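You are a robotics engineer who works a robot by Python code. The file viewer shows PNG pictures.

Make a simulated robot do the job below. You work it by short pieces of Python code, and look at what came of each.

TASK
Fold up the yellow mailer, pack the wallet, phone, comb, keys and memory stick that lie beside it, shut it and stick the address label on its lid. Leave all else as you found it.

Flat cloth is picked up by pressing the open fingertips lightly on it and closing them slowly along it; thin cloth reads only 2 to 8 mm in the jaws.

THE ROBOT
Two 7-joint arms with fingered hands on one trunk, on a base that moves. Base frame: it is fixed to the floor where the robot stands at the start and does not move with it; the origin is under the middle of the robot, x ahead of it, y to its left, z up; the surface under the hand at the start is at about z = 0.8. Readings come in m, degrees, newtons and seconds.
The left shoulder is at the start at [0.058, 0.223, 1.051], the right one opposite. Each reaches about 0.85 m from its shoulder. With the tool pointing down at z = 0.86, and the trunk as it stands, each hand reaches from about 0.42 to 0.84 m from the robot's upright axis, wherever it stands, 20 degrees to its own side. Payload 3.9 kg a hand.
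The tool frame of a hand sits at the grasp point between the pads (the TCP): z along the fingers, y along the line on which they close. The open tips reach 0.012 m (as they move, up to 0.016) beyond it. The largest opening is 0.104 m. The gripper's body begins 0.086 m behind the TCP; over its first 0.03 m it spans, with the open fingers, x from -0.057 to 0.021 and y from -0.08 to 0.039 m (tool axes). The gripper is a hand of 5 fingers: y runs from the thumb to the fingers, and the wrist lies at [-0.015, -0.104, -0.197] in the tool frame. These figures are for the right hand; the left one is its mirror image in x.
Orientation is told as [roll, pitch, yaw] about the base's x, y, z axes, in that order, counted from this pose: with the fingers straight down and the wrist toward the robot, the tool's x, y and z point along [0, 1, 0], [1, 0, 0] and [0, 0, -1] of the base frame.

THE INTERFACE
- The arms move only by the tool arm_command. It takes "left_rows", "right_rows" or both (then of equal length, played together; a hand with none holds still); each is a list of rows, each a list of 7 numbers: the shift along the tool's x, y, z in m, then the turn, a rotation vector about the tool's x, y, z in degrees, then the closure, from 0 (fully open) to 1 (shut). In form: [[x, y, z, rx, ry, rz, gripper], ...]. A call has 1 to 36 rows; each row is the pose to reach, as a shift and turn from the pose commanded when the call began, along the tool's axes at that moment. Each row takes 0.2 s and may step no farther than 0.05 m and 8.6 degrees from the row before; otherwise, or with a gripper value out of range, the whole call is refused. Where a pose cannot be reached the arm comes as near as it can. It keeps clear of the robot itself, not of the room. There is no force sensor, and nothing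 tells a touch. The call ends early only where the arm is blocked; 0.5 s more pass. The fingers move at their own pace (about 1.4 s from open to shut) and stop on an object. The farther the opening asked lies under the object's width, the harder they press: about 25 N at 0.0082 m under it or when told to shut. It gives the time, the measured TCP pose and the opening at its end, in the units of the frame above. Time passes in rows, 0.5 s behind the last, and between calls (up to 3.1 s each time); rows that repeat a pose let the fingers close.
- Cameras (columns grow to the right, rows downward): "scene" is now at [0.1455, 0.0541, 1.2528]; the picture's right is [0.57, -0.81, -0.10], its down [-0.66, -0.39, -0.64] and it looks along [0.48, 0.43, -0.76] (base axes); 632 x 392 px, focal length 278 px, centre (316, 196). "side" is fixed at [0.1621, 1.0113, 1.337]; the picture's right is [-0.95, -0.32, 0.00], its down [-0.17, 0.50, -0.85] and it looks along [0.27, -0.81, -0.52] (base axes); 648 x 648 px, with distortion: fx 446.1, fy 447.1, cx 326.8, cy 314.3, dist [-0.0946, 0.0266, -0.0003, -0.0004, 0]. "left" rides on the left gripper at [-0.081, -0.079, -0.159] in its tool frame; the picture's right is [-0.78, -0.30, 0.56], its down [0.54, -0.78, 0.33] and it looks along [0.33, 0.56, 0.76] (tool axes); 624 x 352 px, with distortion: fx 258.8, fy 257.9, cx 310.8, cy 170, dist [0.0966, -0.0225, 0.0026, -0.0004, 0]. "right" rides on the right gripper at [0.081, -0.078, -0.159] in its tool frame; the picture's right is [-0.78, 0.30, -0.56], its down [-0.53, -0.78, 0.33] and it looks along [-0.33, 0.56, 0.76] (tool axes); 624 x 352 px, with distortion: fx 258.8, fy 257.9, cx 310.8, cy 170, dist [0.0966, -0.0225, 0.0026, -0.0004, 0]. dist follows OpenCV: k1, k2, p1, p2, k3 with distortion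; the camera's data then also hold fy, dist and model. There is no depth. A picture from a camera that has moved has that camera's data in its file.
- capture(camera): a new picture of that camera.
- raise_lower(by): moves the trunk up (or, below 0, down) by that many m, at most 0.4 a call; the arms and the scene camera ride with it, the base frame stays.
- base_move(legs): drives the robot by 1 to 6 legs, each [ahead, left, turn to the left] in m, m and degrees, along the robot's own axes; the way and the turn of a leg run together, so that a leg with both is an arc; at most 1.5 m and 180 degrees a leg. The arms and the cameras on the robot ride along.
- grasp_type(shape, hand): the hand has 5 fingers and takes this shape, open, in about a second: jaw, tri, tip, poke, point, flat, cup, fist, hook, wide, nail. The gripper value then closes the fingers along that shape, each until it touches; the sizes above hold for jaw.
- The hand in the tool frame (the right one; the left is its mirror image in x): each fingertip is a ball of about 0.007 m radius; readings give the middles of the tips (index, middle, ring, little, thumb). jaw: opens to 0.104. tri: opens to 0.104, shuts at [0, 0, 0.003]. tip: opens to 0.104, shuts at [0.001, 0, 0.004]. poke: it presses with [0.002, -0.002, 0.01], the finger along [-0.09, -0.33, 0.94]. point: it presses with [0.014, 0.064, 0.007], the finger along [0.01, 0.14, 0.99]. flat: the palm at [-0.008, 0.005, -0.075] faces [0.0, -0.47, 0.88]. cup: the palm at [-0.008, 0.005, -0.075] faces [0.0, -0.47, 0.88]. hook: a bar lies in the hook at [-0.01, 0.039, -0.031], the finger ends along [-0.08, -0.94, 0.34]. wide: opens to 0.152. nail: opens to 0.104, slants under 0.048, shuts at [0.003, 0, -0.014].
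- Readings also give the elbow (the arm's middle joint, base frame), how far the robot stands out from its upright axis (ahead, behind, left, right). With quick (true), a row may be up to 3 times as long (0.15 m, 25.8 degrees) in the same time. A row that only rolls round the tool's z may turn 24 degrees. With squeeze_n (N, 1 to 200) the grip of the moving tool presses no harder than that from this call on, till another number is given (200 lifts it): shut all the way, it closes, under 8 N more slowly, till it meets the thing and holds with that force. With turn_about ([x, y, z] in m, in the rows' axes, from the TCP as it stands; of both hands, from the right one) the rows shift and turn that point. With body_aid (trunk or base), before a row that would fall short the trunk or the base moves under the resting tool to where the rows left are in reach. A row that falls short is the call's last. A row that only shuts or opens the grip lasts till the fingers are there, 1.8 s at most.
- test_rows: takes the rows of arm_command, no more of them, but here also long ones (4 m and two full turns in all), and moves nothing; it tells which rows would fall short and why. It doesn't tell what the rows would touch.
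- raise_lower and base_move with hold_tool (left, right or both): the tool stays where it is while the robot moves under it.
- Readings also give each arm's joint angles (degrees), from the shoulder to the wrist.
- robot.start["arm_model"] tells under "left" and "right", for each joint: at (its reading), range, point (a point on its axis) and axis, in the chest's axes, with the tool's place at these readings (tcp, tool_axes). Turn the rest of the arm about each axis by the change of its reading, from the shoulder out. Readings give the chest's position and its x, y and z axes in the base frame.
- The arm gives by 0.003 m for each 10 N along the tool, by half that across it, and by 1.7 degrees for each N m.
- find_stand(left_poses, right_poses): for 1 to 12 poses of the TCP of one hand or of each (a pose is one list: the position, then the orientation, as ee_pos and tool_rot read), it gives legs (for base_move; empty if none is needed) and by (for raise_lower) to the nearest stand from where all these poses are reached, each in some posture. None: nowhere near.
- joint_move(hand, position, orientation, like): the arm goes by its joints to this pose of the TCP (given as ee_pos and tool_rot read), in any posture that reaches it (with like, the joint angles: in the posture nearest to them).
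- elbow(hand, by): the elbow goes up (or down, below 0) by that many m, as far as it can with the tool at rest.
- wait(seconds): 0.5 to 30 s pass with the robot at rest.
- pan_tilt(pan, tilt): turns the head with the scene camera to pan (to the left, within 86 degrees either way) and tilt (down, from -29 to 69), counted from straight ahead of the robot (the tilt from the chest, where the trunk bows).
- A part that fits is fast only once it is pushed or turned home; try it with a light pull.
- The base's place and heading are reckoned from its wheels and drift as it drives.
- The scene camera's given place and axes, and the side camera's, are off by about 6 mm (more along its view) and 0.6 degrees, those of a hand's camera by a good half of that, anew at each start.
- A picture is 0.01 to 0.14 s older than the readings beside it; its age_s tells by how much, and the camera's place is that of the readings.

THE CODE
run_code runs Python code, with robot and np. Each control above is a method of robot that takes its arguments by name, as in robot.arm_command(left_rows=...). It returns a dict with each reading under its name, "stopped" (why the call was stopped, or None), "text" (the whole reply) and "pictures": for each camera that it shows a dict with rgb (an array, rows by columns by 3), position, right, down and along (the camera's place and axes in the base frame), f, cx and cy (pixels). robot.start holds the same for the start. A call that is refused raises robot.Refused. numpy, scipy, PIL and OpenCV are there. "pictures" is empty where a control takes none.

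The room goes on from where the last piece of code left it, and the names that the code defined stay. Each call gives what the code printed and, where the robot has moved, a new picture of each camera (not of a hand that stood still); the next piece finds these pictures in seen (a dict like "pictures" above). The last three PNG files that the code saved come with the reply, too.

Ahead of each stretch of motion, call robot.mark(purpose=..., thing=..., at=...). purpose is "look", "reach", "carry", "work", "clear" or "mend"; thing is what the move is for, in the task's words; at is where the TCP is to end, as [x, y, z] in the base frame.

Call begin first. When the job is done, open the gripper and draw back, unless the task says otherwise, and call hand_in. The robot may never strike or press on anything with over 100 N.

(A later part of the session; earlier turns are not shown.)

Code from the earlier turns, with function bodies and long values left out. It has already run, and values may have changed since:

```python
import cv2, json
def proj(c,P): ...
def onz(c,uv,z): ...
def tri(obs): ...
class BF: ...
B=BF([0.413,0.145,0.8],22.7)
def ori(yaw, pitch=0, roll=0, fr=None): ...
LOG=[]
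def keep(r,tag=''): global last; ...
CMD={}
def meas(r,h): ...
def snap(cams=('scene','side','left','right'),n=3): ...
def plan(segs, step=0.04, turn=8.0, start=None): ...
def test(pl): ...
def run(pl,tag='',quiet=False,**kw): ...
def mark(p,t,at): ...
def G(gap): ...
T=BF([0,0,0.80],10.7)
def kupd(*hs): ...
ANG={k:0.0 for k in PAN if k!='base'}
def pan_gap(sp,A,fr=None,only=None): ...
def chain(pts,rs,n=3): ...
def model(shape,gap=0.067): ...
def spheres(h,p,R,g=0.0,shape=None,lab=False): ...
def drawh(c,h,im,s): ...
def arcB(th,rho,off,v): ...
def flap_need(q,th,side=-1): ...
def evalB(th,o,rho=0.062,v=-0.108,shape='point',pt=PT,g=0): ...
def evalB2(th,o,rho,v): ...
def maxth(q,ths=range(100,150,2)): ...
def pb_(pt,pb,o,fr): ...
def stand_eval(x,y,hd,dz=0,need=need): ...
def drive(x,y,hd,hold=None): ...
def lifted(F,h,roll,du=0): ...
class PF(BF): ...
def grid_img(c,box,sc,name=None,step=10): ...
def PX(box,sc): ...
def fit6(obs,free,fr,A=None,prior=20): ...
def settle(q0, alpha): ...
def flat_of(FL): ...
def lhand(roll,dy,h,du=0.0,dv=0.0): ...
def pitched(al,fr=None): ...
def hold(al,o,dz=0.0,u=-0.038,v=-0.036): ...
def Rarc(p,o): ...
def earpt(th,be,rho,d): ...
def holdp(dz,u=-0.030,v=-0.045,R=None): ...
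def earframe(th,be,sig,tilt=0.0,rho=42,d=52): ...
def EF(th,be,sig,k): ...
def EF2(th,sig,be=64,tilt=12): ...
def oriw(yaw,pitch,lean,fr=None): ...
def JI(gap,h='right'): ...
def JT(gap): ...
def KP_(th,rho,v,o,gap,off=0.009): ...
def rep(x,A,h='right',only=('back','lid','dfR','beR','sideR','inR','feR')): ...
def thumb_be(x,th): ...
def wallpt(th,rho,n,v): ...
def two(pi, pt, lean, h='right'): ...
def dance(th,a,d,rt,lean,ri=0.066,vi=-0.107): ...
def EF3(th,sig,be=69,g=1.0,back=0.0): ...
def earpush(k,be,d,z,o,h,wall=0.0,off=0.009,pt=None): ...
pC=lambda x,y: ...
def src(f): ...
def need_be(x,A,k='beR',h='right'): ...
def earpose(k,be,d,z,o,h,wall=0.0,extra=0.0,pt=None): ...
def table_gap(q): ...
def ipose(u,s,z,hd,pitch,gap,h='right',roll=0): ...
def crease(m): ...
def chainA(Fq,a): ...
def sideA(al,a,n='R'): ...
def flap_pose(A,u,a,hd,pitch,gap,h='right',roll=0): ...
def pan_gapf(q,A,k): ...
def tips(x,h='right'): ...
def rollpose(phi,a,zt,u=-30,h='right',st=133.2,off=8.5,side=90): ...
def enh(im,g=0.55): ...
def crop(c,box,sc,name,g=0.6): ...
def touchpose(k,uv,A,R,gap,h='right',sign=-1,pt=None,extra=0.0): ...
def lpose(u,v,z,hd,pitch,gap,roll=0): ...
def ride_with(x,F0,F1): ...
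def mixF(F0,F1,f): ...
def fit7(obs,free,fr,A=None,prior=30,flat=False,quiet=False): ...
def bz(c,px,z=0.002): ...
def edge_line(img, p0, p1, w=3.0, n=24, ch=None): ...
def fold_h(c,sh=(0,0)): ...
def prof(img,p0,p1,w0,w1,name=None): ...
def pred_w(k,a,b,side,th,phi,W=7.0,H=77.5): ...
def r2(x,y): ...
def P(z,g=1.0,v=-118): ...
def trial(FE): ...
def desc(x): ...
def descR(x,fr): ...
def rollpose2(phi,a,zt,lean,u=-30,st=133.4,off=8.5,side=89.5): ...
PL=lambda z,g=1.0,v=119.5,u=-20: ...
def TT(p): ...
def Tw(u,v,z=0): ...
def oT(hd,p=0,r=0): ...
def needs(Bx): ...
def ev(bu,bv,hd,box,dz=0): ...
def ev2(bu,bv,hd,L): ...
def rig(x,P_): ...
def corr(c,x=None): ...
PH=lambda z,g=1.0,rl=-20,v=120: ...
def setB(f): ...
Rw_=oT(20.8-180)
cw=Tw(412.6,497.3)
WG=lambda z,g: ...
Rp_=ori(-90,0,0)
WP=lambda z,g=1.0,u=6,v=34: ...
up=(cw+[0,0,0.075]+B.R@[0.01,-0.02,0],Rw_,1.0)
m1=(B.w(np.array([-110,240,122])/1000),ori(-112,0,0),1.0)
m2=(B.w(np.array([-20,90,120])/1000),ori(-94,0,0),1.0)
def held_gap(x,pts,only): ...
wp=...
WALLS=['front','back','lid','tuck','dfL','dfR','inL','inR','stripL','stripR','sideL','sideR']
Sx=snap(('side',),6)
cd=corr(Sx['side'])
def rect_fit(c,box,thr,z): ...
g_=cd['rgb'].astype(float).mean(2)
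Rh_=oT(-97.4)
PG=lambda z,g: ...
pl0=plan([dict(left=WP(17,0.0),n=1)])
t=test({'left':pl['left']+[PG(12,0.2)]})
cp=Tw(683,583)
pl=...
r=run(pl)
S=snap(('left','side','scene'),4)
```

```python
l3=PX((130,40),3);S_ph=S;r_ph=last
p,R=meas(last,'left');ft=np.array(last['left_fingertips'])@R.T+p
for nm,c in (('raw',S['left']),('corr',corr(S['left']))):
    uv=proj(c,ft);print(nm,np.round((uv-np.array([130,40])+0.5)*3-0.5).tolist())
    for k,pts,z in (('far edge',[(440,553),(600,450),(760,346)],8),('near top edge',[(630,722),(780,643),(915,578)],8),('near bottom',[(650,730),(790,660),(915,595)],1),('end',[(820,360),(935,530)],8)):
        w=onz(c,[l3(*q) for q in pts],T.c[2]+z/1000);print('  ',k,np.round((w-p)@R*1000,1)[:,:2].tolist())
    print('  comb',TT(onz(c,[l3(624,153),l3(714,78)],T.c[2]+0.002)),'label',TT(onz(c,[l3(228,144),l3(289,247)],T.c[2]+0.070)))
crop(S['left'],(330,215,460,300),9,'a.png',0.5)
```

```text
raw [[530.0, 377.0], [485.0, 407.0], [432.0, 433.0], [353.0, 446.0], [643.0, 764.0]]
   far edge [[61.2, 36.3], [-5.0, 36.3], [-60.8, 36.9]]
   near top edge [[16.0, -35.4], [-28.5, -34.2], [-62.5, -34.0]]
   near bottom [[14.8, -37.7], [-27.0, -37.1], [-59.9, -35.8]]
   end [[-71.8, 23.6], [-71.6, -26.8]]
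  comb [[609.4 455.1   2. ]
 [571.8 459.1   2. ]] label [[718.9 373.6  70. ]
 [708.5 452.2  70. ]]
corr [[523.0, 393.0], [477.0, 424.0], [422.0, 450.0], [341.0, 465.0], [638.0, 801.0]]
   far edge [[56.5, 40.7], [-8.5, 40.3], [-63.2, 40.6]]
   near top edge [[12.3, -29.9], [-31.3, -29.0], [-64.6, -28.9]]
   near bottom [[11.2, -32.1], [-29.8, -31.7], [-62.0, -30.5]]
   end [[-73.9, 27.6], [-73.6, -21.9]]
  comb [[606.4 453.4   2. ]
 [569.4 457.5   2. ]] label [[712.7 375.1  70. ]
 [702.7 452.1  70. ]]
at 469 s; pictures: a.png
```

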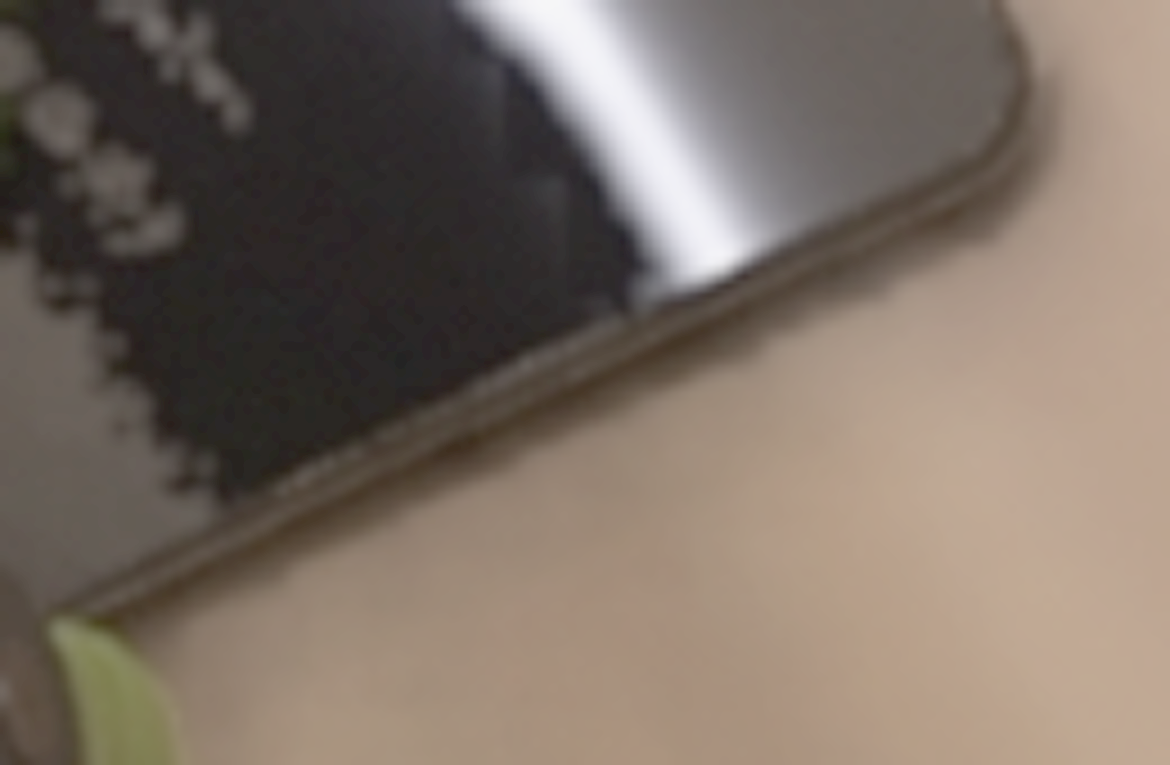

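```python
kupd('left')
cp=p+R@[0.0035,0.0025,0];cp[2]=T.c[2];print(TT(cp))
Rh_=oT(-97.7,-0.8)
pl=plan([dict(left=PG(22,G(0.084)),n=2),dict(left=PG(13.0,G(0.083)),n=2)])
r=run(pl);print(r['left_fingertips'],TT(meas(r,'left')[0]))
r=run(plan([dict(left=PG(13.0,1.0),n=1),dict(left=PG(13.0,1.0),n=2)]),squeeze_n=22);print(r['left_fingertips'],TT(meas(r,'left')[0]))
S=snap(('left','side'),4)
crop(S['left'],(130,40,530,352),3,'a.png',0.6)
crop(S['side'],(70,420,220,530),7,'b.png',0.6)
```

```text
[[684.3 581.5   0. ]]
t 470.0 rows 4
  left box [ -5.1 576.4  12.6] err mm [-1.7  0.2 -0.4] rot err 0.4 gap 0.0809 q [29.8, 64.0, -40.0, 46.4, 115.8, -76.4, -106.5]
  right box [ -72.2 -285.6  135.8] err mm [-0.4  3.9  0.8] rot err 0.2 gap 0.0732 q [95.1, 84.4, -117.8, 115.8, 109.1, -40.6, -49.4]
[[-0.0055, 0.0454, 0.0052], [0.0108, 0.0461, 0.0038], [0.0275, 0.0483, 0.0002], [0.0431, 0.0488, -0.0146], [-0.0004, -0.0402, 0.0048]] [[680.  582.9  12.6]]
t 471.3 rows 3
  left box [ -5.1 576.4  12.5] err mm [-1.7  0.2 -0.5] rot err 0.4 gap 0.0722 q [29.8, 64.0, -40.0, 46.3, 115.8, -76.3, -106.6]
  right box [ -72.3 -285.6  135.8] err mm [-0.5  3.9  0.8] rot err 0.2 gap 0.0732 q [95.1, 84.4, -117.8, 115.8, 109.1, -40.6, -49.4]
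[[-0.0057, 0.0436, 0.0046], [0.0106, 0.0431, 0.0037], [0.0278, 0.0406, -0.0006], [0.0423, 0.0409, -0.012], [-0.0005, -0.0396, 0.0035]] [[680.  582.9  12.5]]
at 471 s; pictures: scene, left, side, a.png, b.png
```

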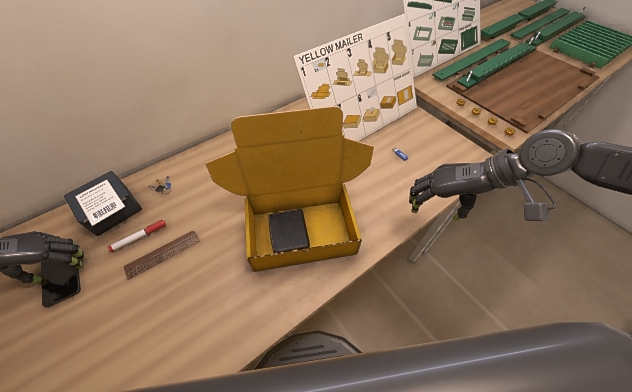

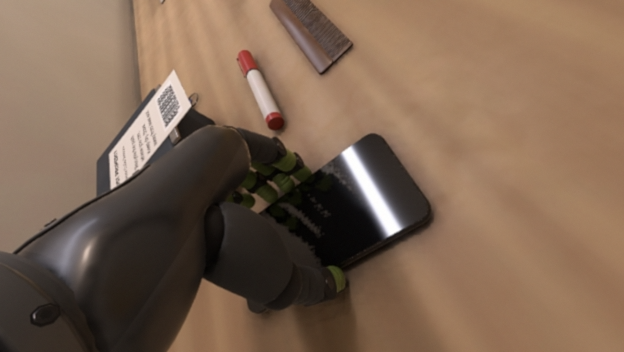

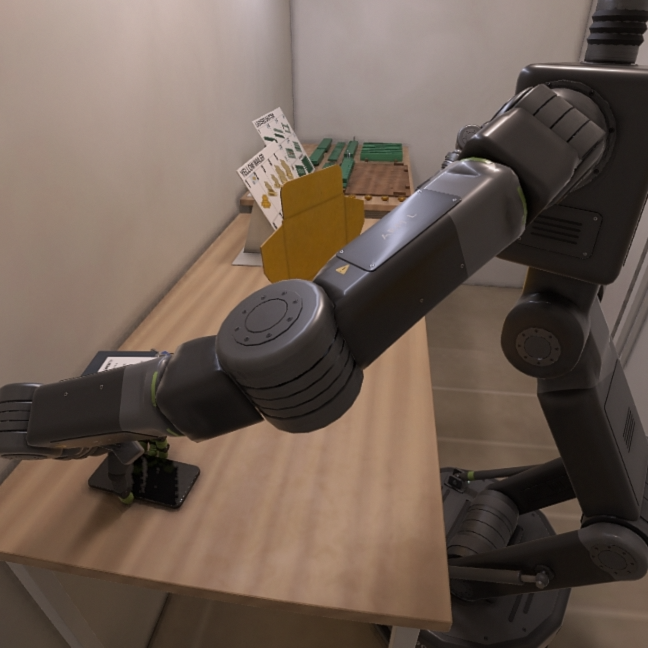

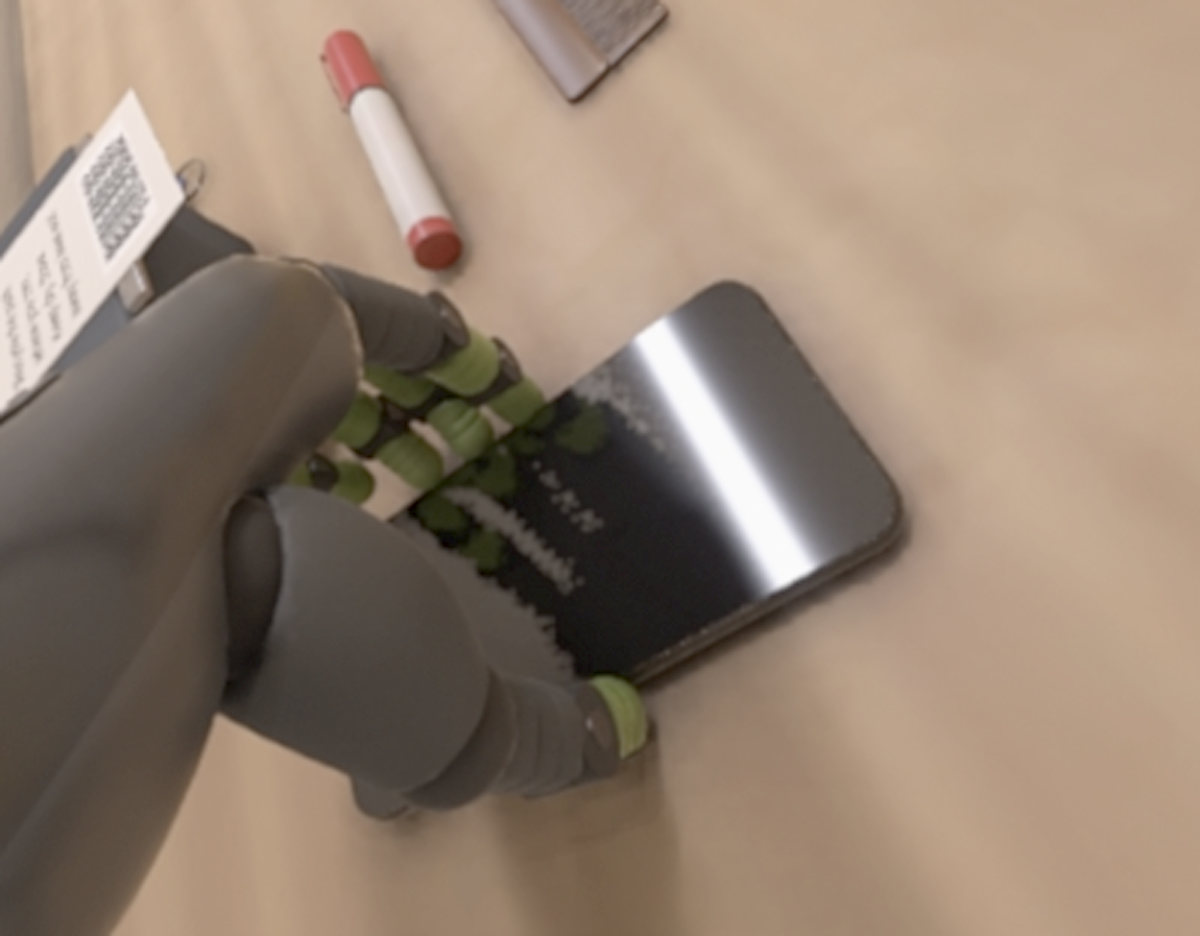

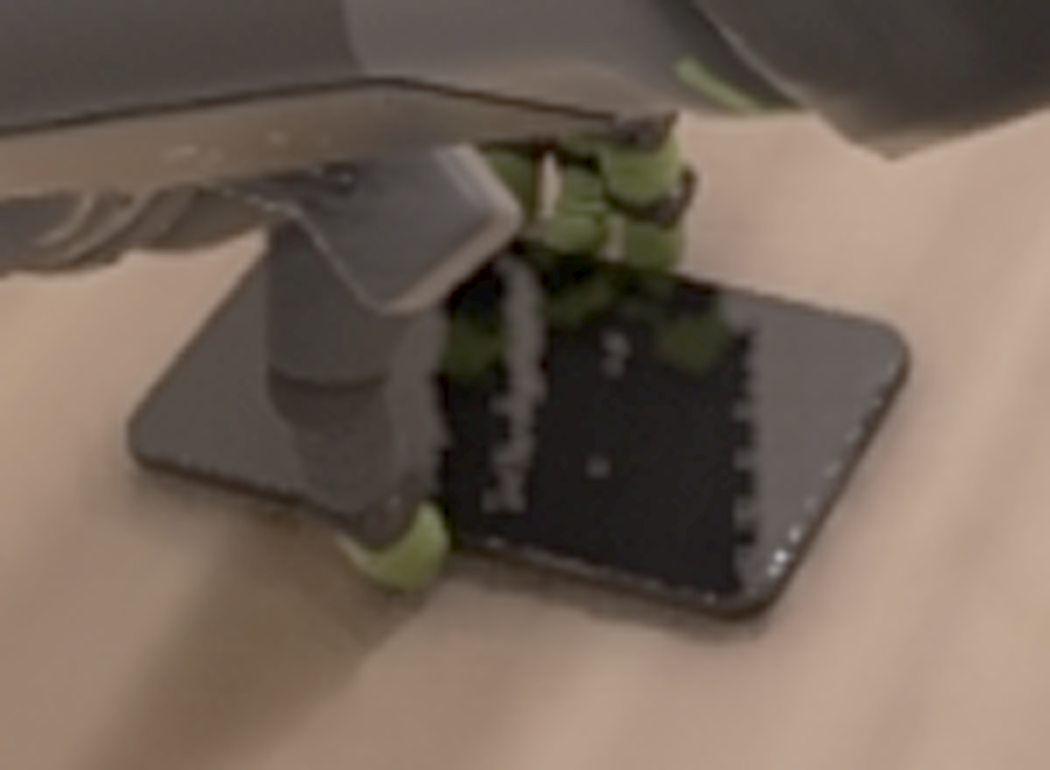

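```python
S_g=S
mark('carry','phone',B.w([0,0.02,0.04]))
r=run(plan([dict(left=PG(27,1.0),n=3)]));print(r['left_fingertips'],TT(meas(r,'left')[0]))
S=snap(('left','side'),4)
crop(S['left'],(130,40,530,352),3,'a.png',0.6)
crop(S['side'],(70,420,220,530),7,'b.png',0.6)
```

```text
t 472.4 rows 3
  left box [ -5.6 575.6  25.6] err mm [-2.2 -0.5 -1.4] rot err 0.3 gap 0.0714 q [28.9, 66.1, -39.3, 50.0, 116.4, -76.2, -104.3]
  right box [ -72.2 -285.4  135.8] err mm [-0.5  4.1  0.8] rot err 0.3 gap 0.0732 q [95.1, 84.4, -117.8, 115.8, 109.1, -40.6, -49.4]
[[-0.0057, 0.0436, 0.0046], [0.0106, 0.0431, 0.0037], [0.0267, 0.0385, 0.0013], [0.0423, 0.0409, -0.012], [0.0011, -0.0389, 0.0038]] [[679.2 582.4  25.6]]
at 472 s; pictures: scene, left, side, a.png, b.png
```

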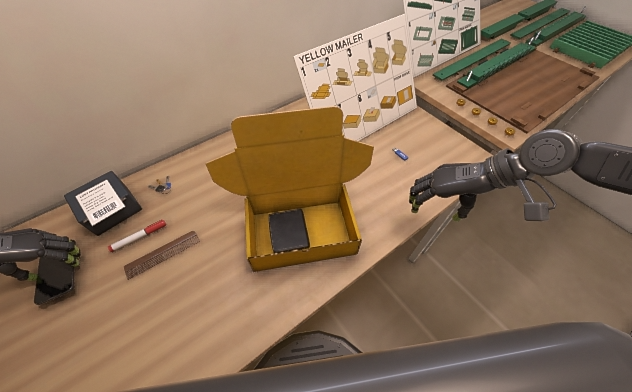

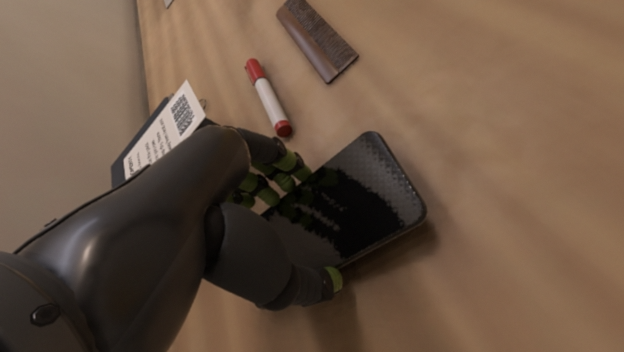

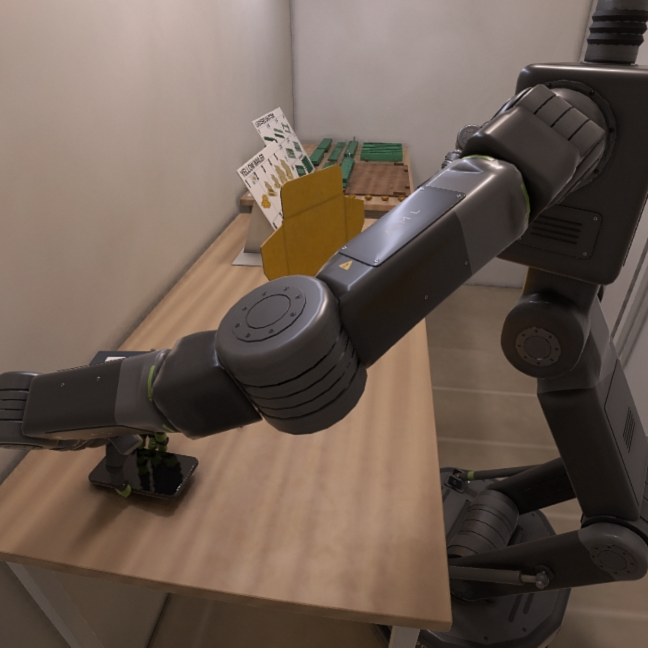

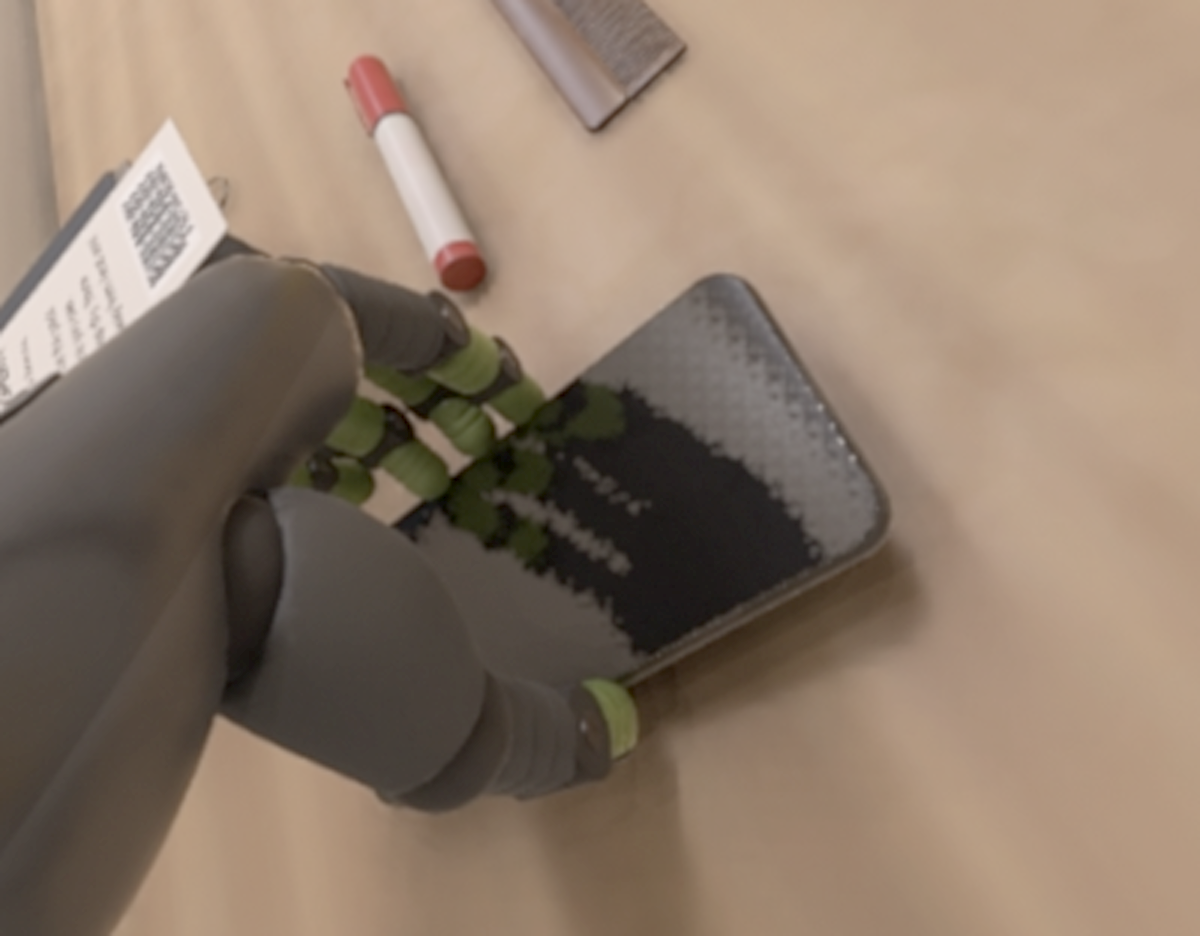

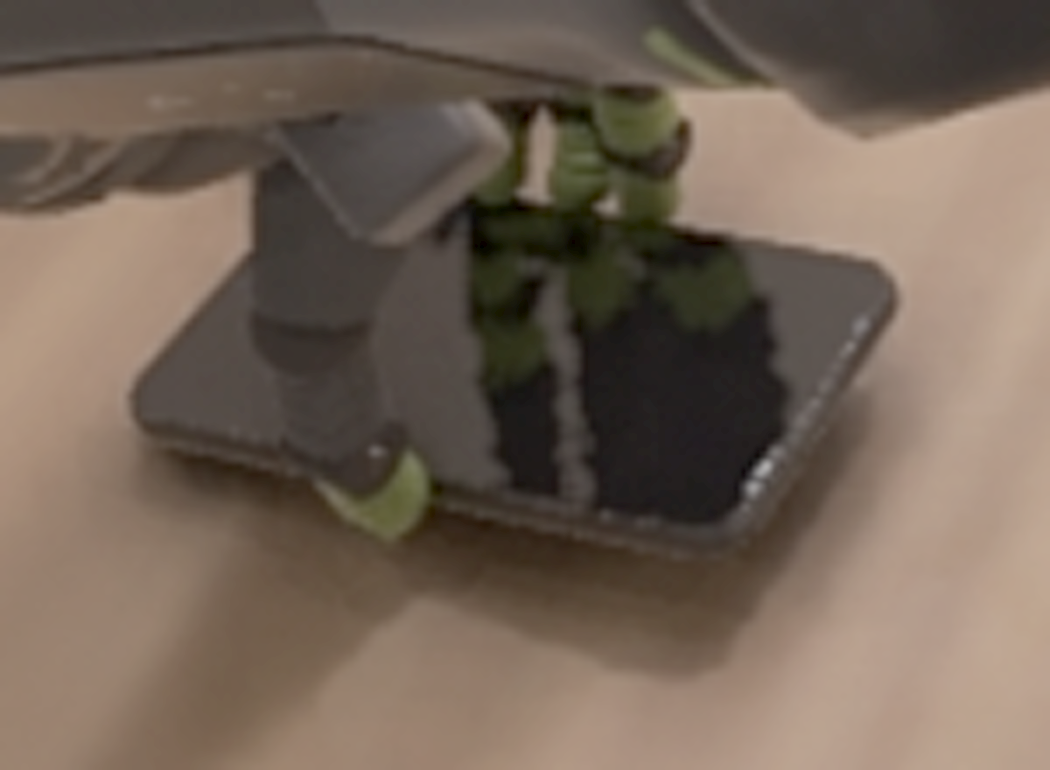

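```python
cs=corr(snap(('scene',),4)['scene']);Sx=dict(cs)
crop(cs,(235,180,375,280),8,'b.png',0.6)
Rq_=ori(0,-0.8,0)
PP=lambda z,g=1.0,u=2,v=21:(B.w(np.array([u,v,z])/1000)-Rq_@[0.0045,0.002,0],Rq_,g)
a1=(Tw(640,570,45),oT(-95,-0.8),1.0);a2=(Tw(520,470,70),oT(-72,-0.8),1.0);a3=(B.w(np.array([-30,240,118])/1000),ori(-22,-0.8,0),1.0);a4=(B.w(np.array([-10,130,122])/1000),ori(-6,-0.8,0),1.0)
pl=plan([dict(left=a1,n=2),dict(left=a2),dict(left=a3),dict(left=a4),dict(left=PP(116,u=-4,v=30)),dict(left=PP(85,u=-2),n=1),dict(left=PP(55),n=2),dict(left=PP(37.5),n=3)],step=0.034,turn=6)
pp_=np.array([[0.0045+a_,0.002+b_,c_] for a_ in np.linspace(-0.076,0.076,11) for b_ in np.linspace(-0.037,0.037,5) for c_ in (0.015,0.002)])
print([(held_gap(x,pp_,WALLS),min(v[0] for v in pan_gap(spheres('left',x[0],x[1],G(0.072)),ANG,only=WALLS).values())) for x in pl['left']])
# clearance to the dispenser
dsp=np.array([[735,486],[750,370],[859,385],[841,501]],np.float32)
def disp_gap(P3):
    t=T.b(P3)*1000;return round(min(np.hypot(max(0,-cv2.pointPolygonTest(dsp,(float(a_),float(b_)),True)),max(0,c_-71)) for a_,b_,c_ in t))
print([disp_gap(pp_@x[1].T+x[0]) for x in pl['left'][:8]])
t=test(pl)
```

```text
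[(369, 342), (358, 332), (328, 309), (296, 287), (265, 267), (235, 249), (206, 233), (175, 204), (145, 176), (116, 148), (89, 121), (63, 96), (41, 73), (25, 59), (24, 48), (25, 35), (27, 31), (25, 29), (24, 33), (22, 38), (23, 38), (20, 22), (20, 22), (20, 23), (20, 23), (20, 23), (20, 23)]
[42, 42, 46, 61, 82, 105, 129, 133]
TEST 27 every row is in reach
left fingertips at the last pose, as now bent (base frame): [[0.454, 0.145, 0.832], [0.459, 0.161, 0.833], [0.458, 0.178, 0.836], [0.465, 0.192, 0.849], [0.377, 0.173, 0.834]]
at 472 s; pictures: scene, side, b.png
```

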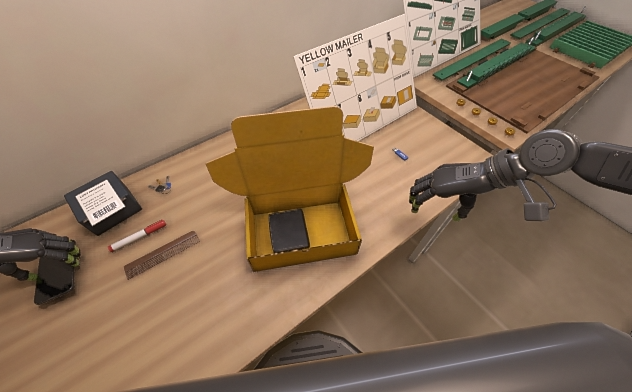

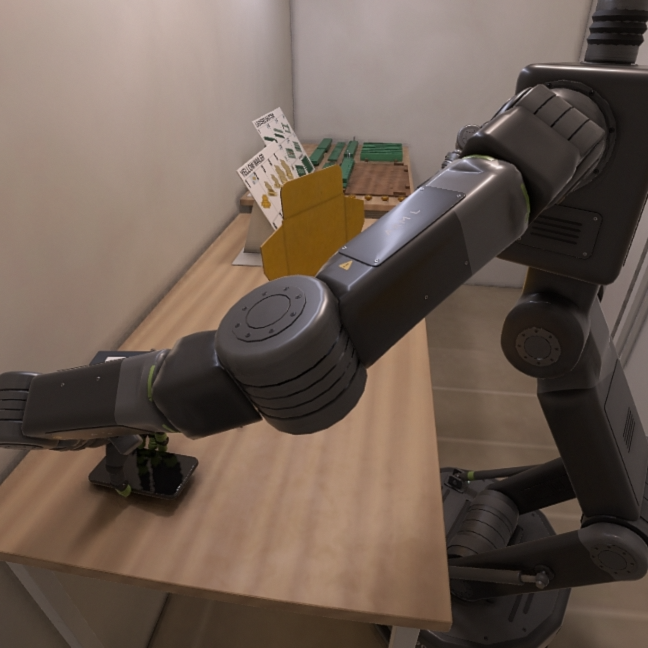

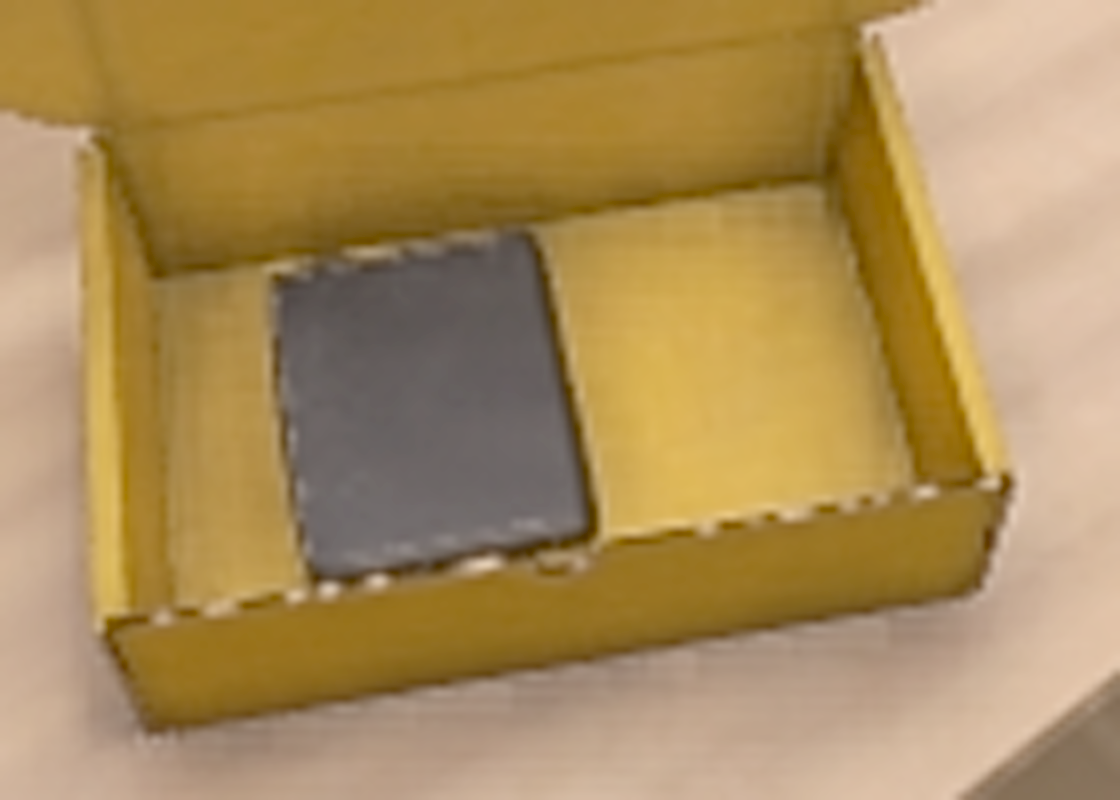

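```python
rest={'left':pl['left'][13:]}
r=run({'left':pl['left'][:13]});print(r['left_fingertips'])
S=snap(('left',),3)
crop(S['left'],(130,40,530,352),3,'a.png',0.6)
```

```text
t 477.0 rows 13
  left box [-30.5 239.1 114.1] err mm [-0.5 -0.9 -3.9] rot err 0.3 gap 0.0711 q [2.5, 42.0, -15.1, 132.6, 33.3, -79.4, 19.4]
  right box [ -71.6 -286.   137.2] err mm [0.2 3.6 2.2] rot err 0.2 gap 0.0732 q [95.0, 84.3, -117.9, 115.7, 109.2, -40.5, -49.5]
[[-0.0067, 0.0426, 0.004], [0.0106, 0.0431, 0.0037], [0.0273, 0.037, 0.0], [0.0423, 0.0409, -0.012], [-0.0003, -0.0389, 0.0039]]
at 477 s; pictures: scene, left, side, a.png
```

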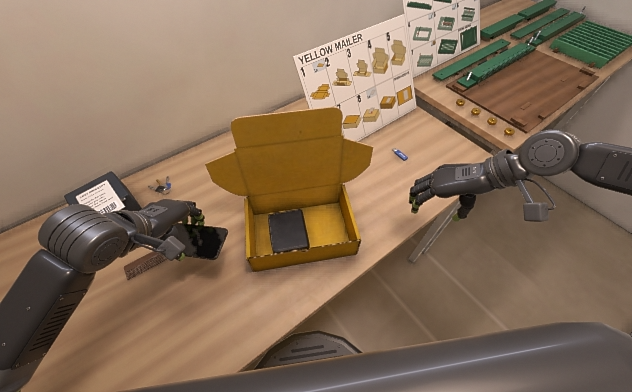

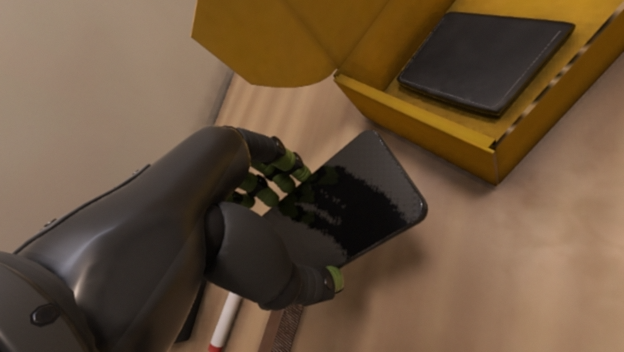

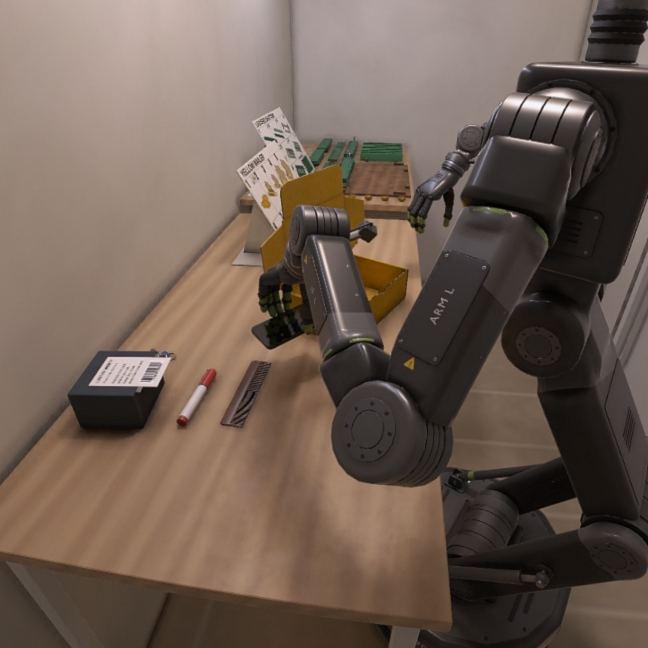

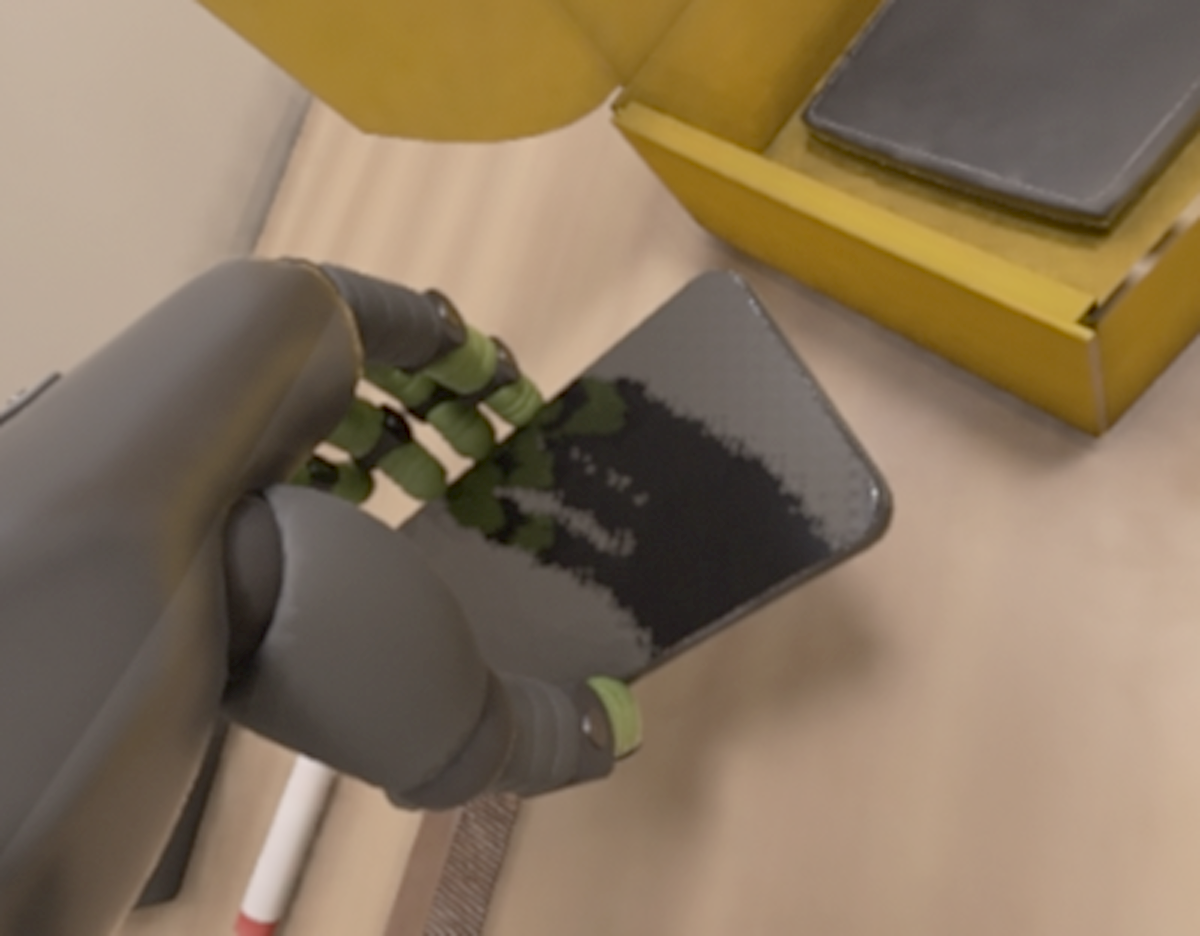

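```python
c8=PX((235,180),8);cl=corr(S['left'])
p,e=tri([(Sx,c8(272,277)),(cl,l3(803,116))]);print(np.round(B.b(p)*1000,1),e)
print(np.round(B.b(onz(Sx,[c8(272,277),c8(535,229),c8(597,530),c8(312,578)],T.c[2]+0.016))*1000))
kupd('left')
pl=plan([dict(left=a4),dict(left=PP(116,u=-4,v=30)),dict(left=PP(85,u=-2),n=1),dict(left=PP(55),n=2),dict(left=PP(38.5),n=3)],step=0.034,turn=6)
t=test(pl)
if 'short' not in t['text']:
    r=run(pl);print(r['left_fingertips'])
    S=snap(('left','scene'),3)
    crop(S['left'],(130,40,530,352),3,'a.png',0.6)
    crop(S['scene'],(215,150,375,280),7,'b.png',0.6)
```

```text
[60.9 76.6 20.9] [0.0003, 0.0003]
[[ 64.  77.  16.]
 [ 67. -11.  16.]
 [-44. -14.  16.]
 [-45.  74.  16.]]
TEST 14 every row is in reach
left fingertips at the last pose, as now bent (base frame): [[0.454, 0.145, 0.836], [0.459, 0.161, 0.836], [0.458, 0.179, 0.84], [0.465, 0.193, 0.852], [0.377, 0.172, 0.837]]
t 480.7 rows 14
  left box [-1.  14.5 40. ] err mm [-1.  -2.   1.5] rot err 0.3 gap 0.0000 q [19.1, 6.0, -51.1, 105.5, -10.5, -91.2, 52.6]
  right box [ -70.9 -286.5  135.1] err mm [0.8 3.  0.1] rot err 0.2 gap 0.0732 q [95.0, 84.1, -117.9, 115.8, 108.9, -40.3, -49.2]
[[-0.0064, 0.0042, 0.003], [0.0101, 0.0037, 0.003], [0.028, 0.0041, 0.0], [0.0419, 0.0049, -0.0122], [0.0, -0.0012, 0.0014]]
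at 481 s; pictures: scene, left, side, a.png, b.png
```

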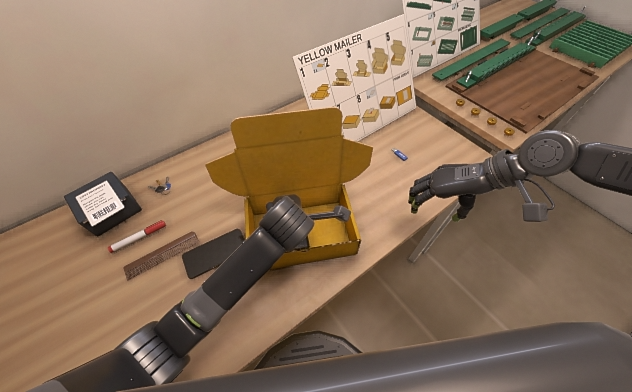

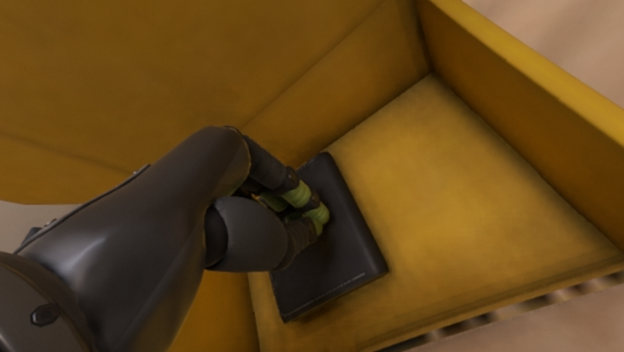

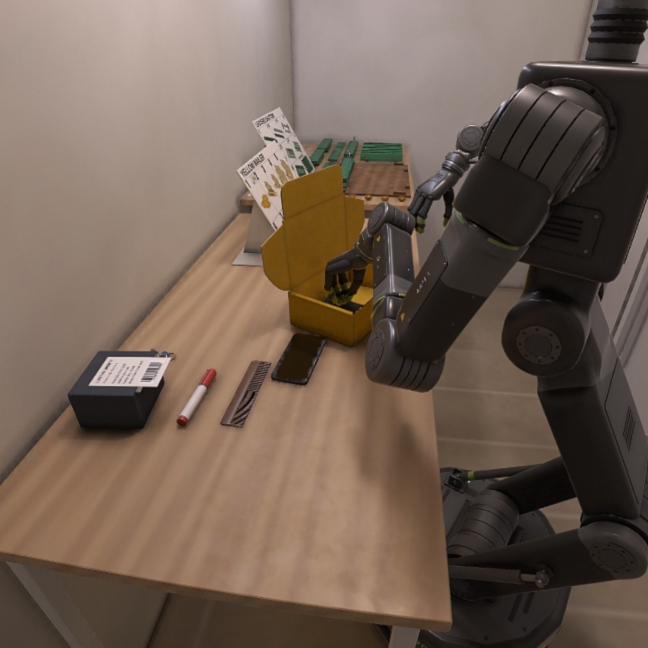

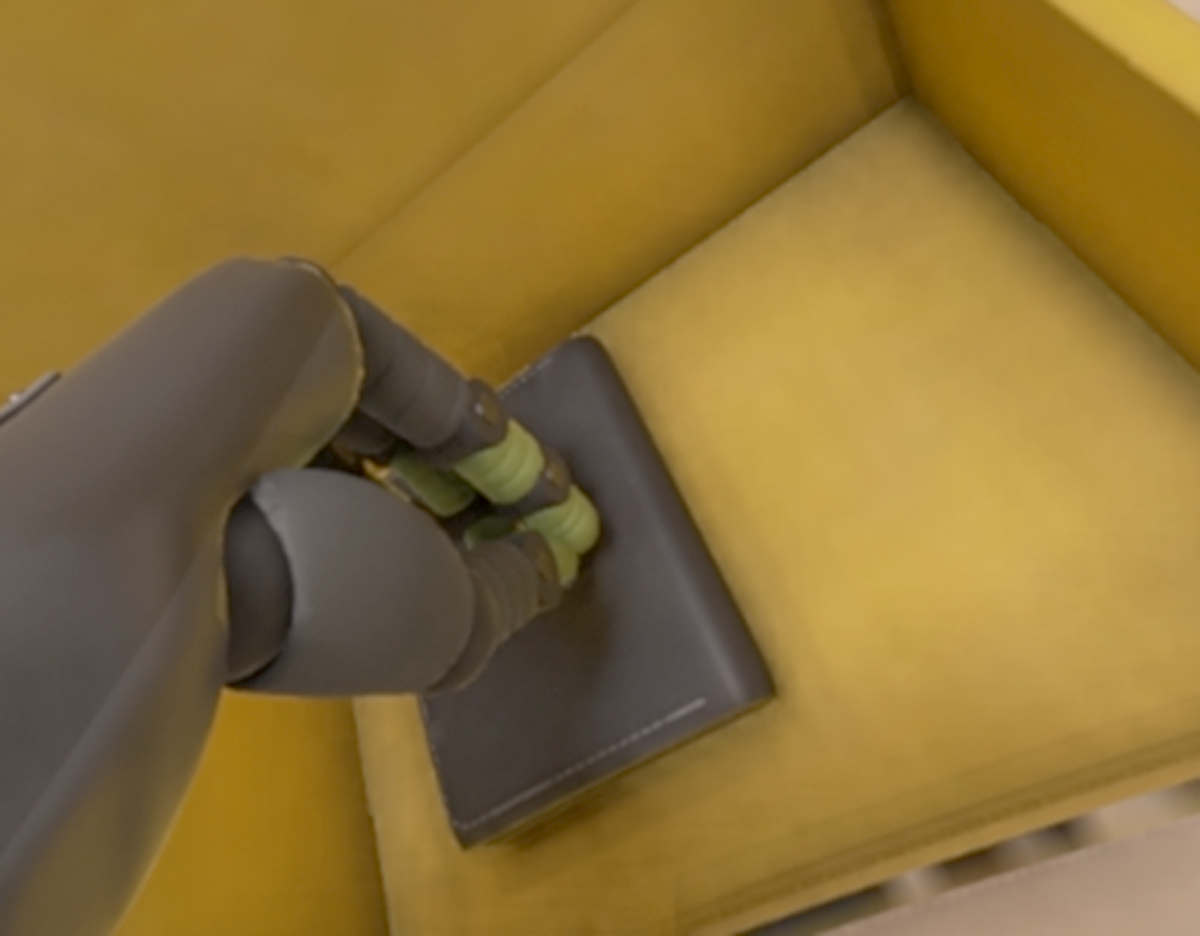

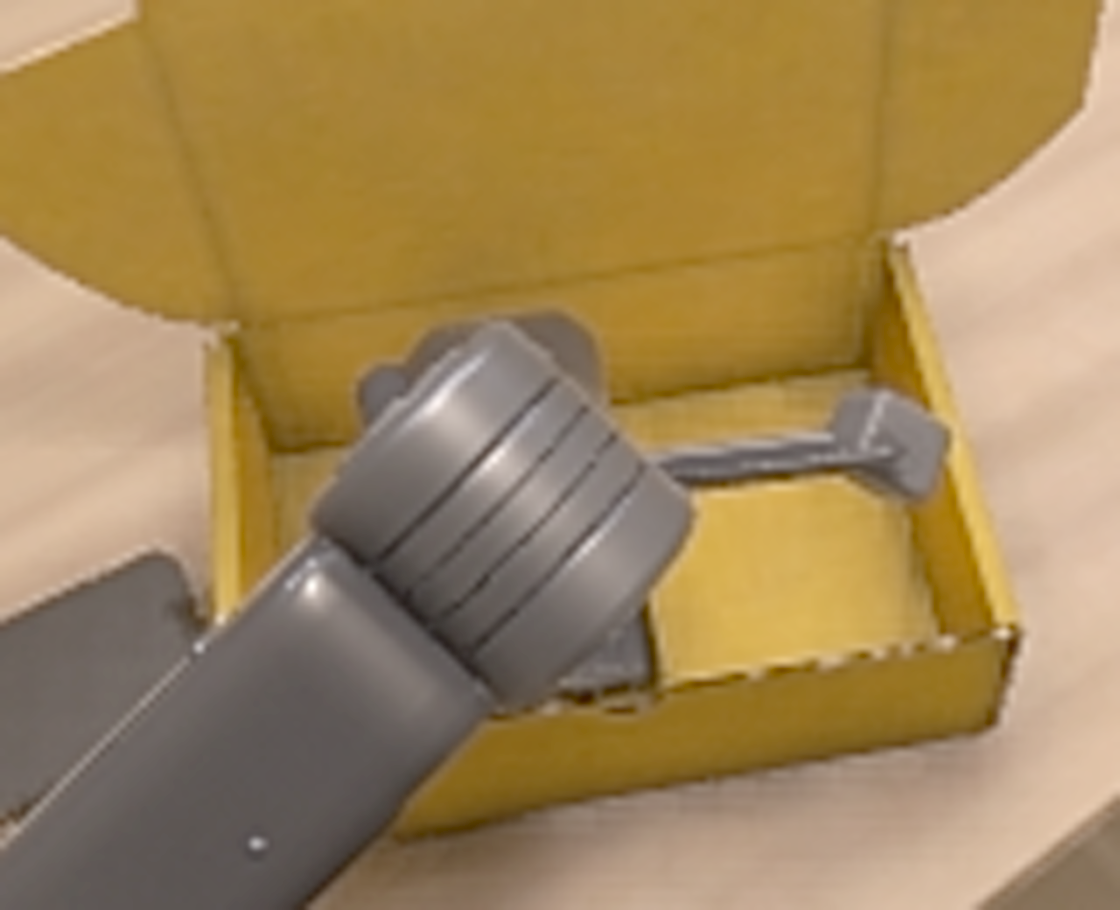

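```python
S=snap(('left','scene','side'),6)
crop(S['side'],(200,300,360,440),7,'a.png',0.7)
crop(S['scene'],(110,205,270,300),8,'b.png',0.7)
cs,cd=corr(S['scene']),corr(S['side'])
g_=cd['rgb'].astype(float).mean(2);print(g_[360,298],g_[380,330])
rr,q=rect_fit(cd,(271,332,330,388),(g_[360,298]+g_[380,330])/2,4.5);print(rr)
```

```text
22.0 135.33333333333334
((503.3970947265625, 259.70147705078125), (183.9866180419922, 89.41975402832031), 85.2929916381836)
at 481 s; pictures: a.png, b.png
```

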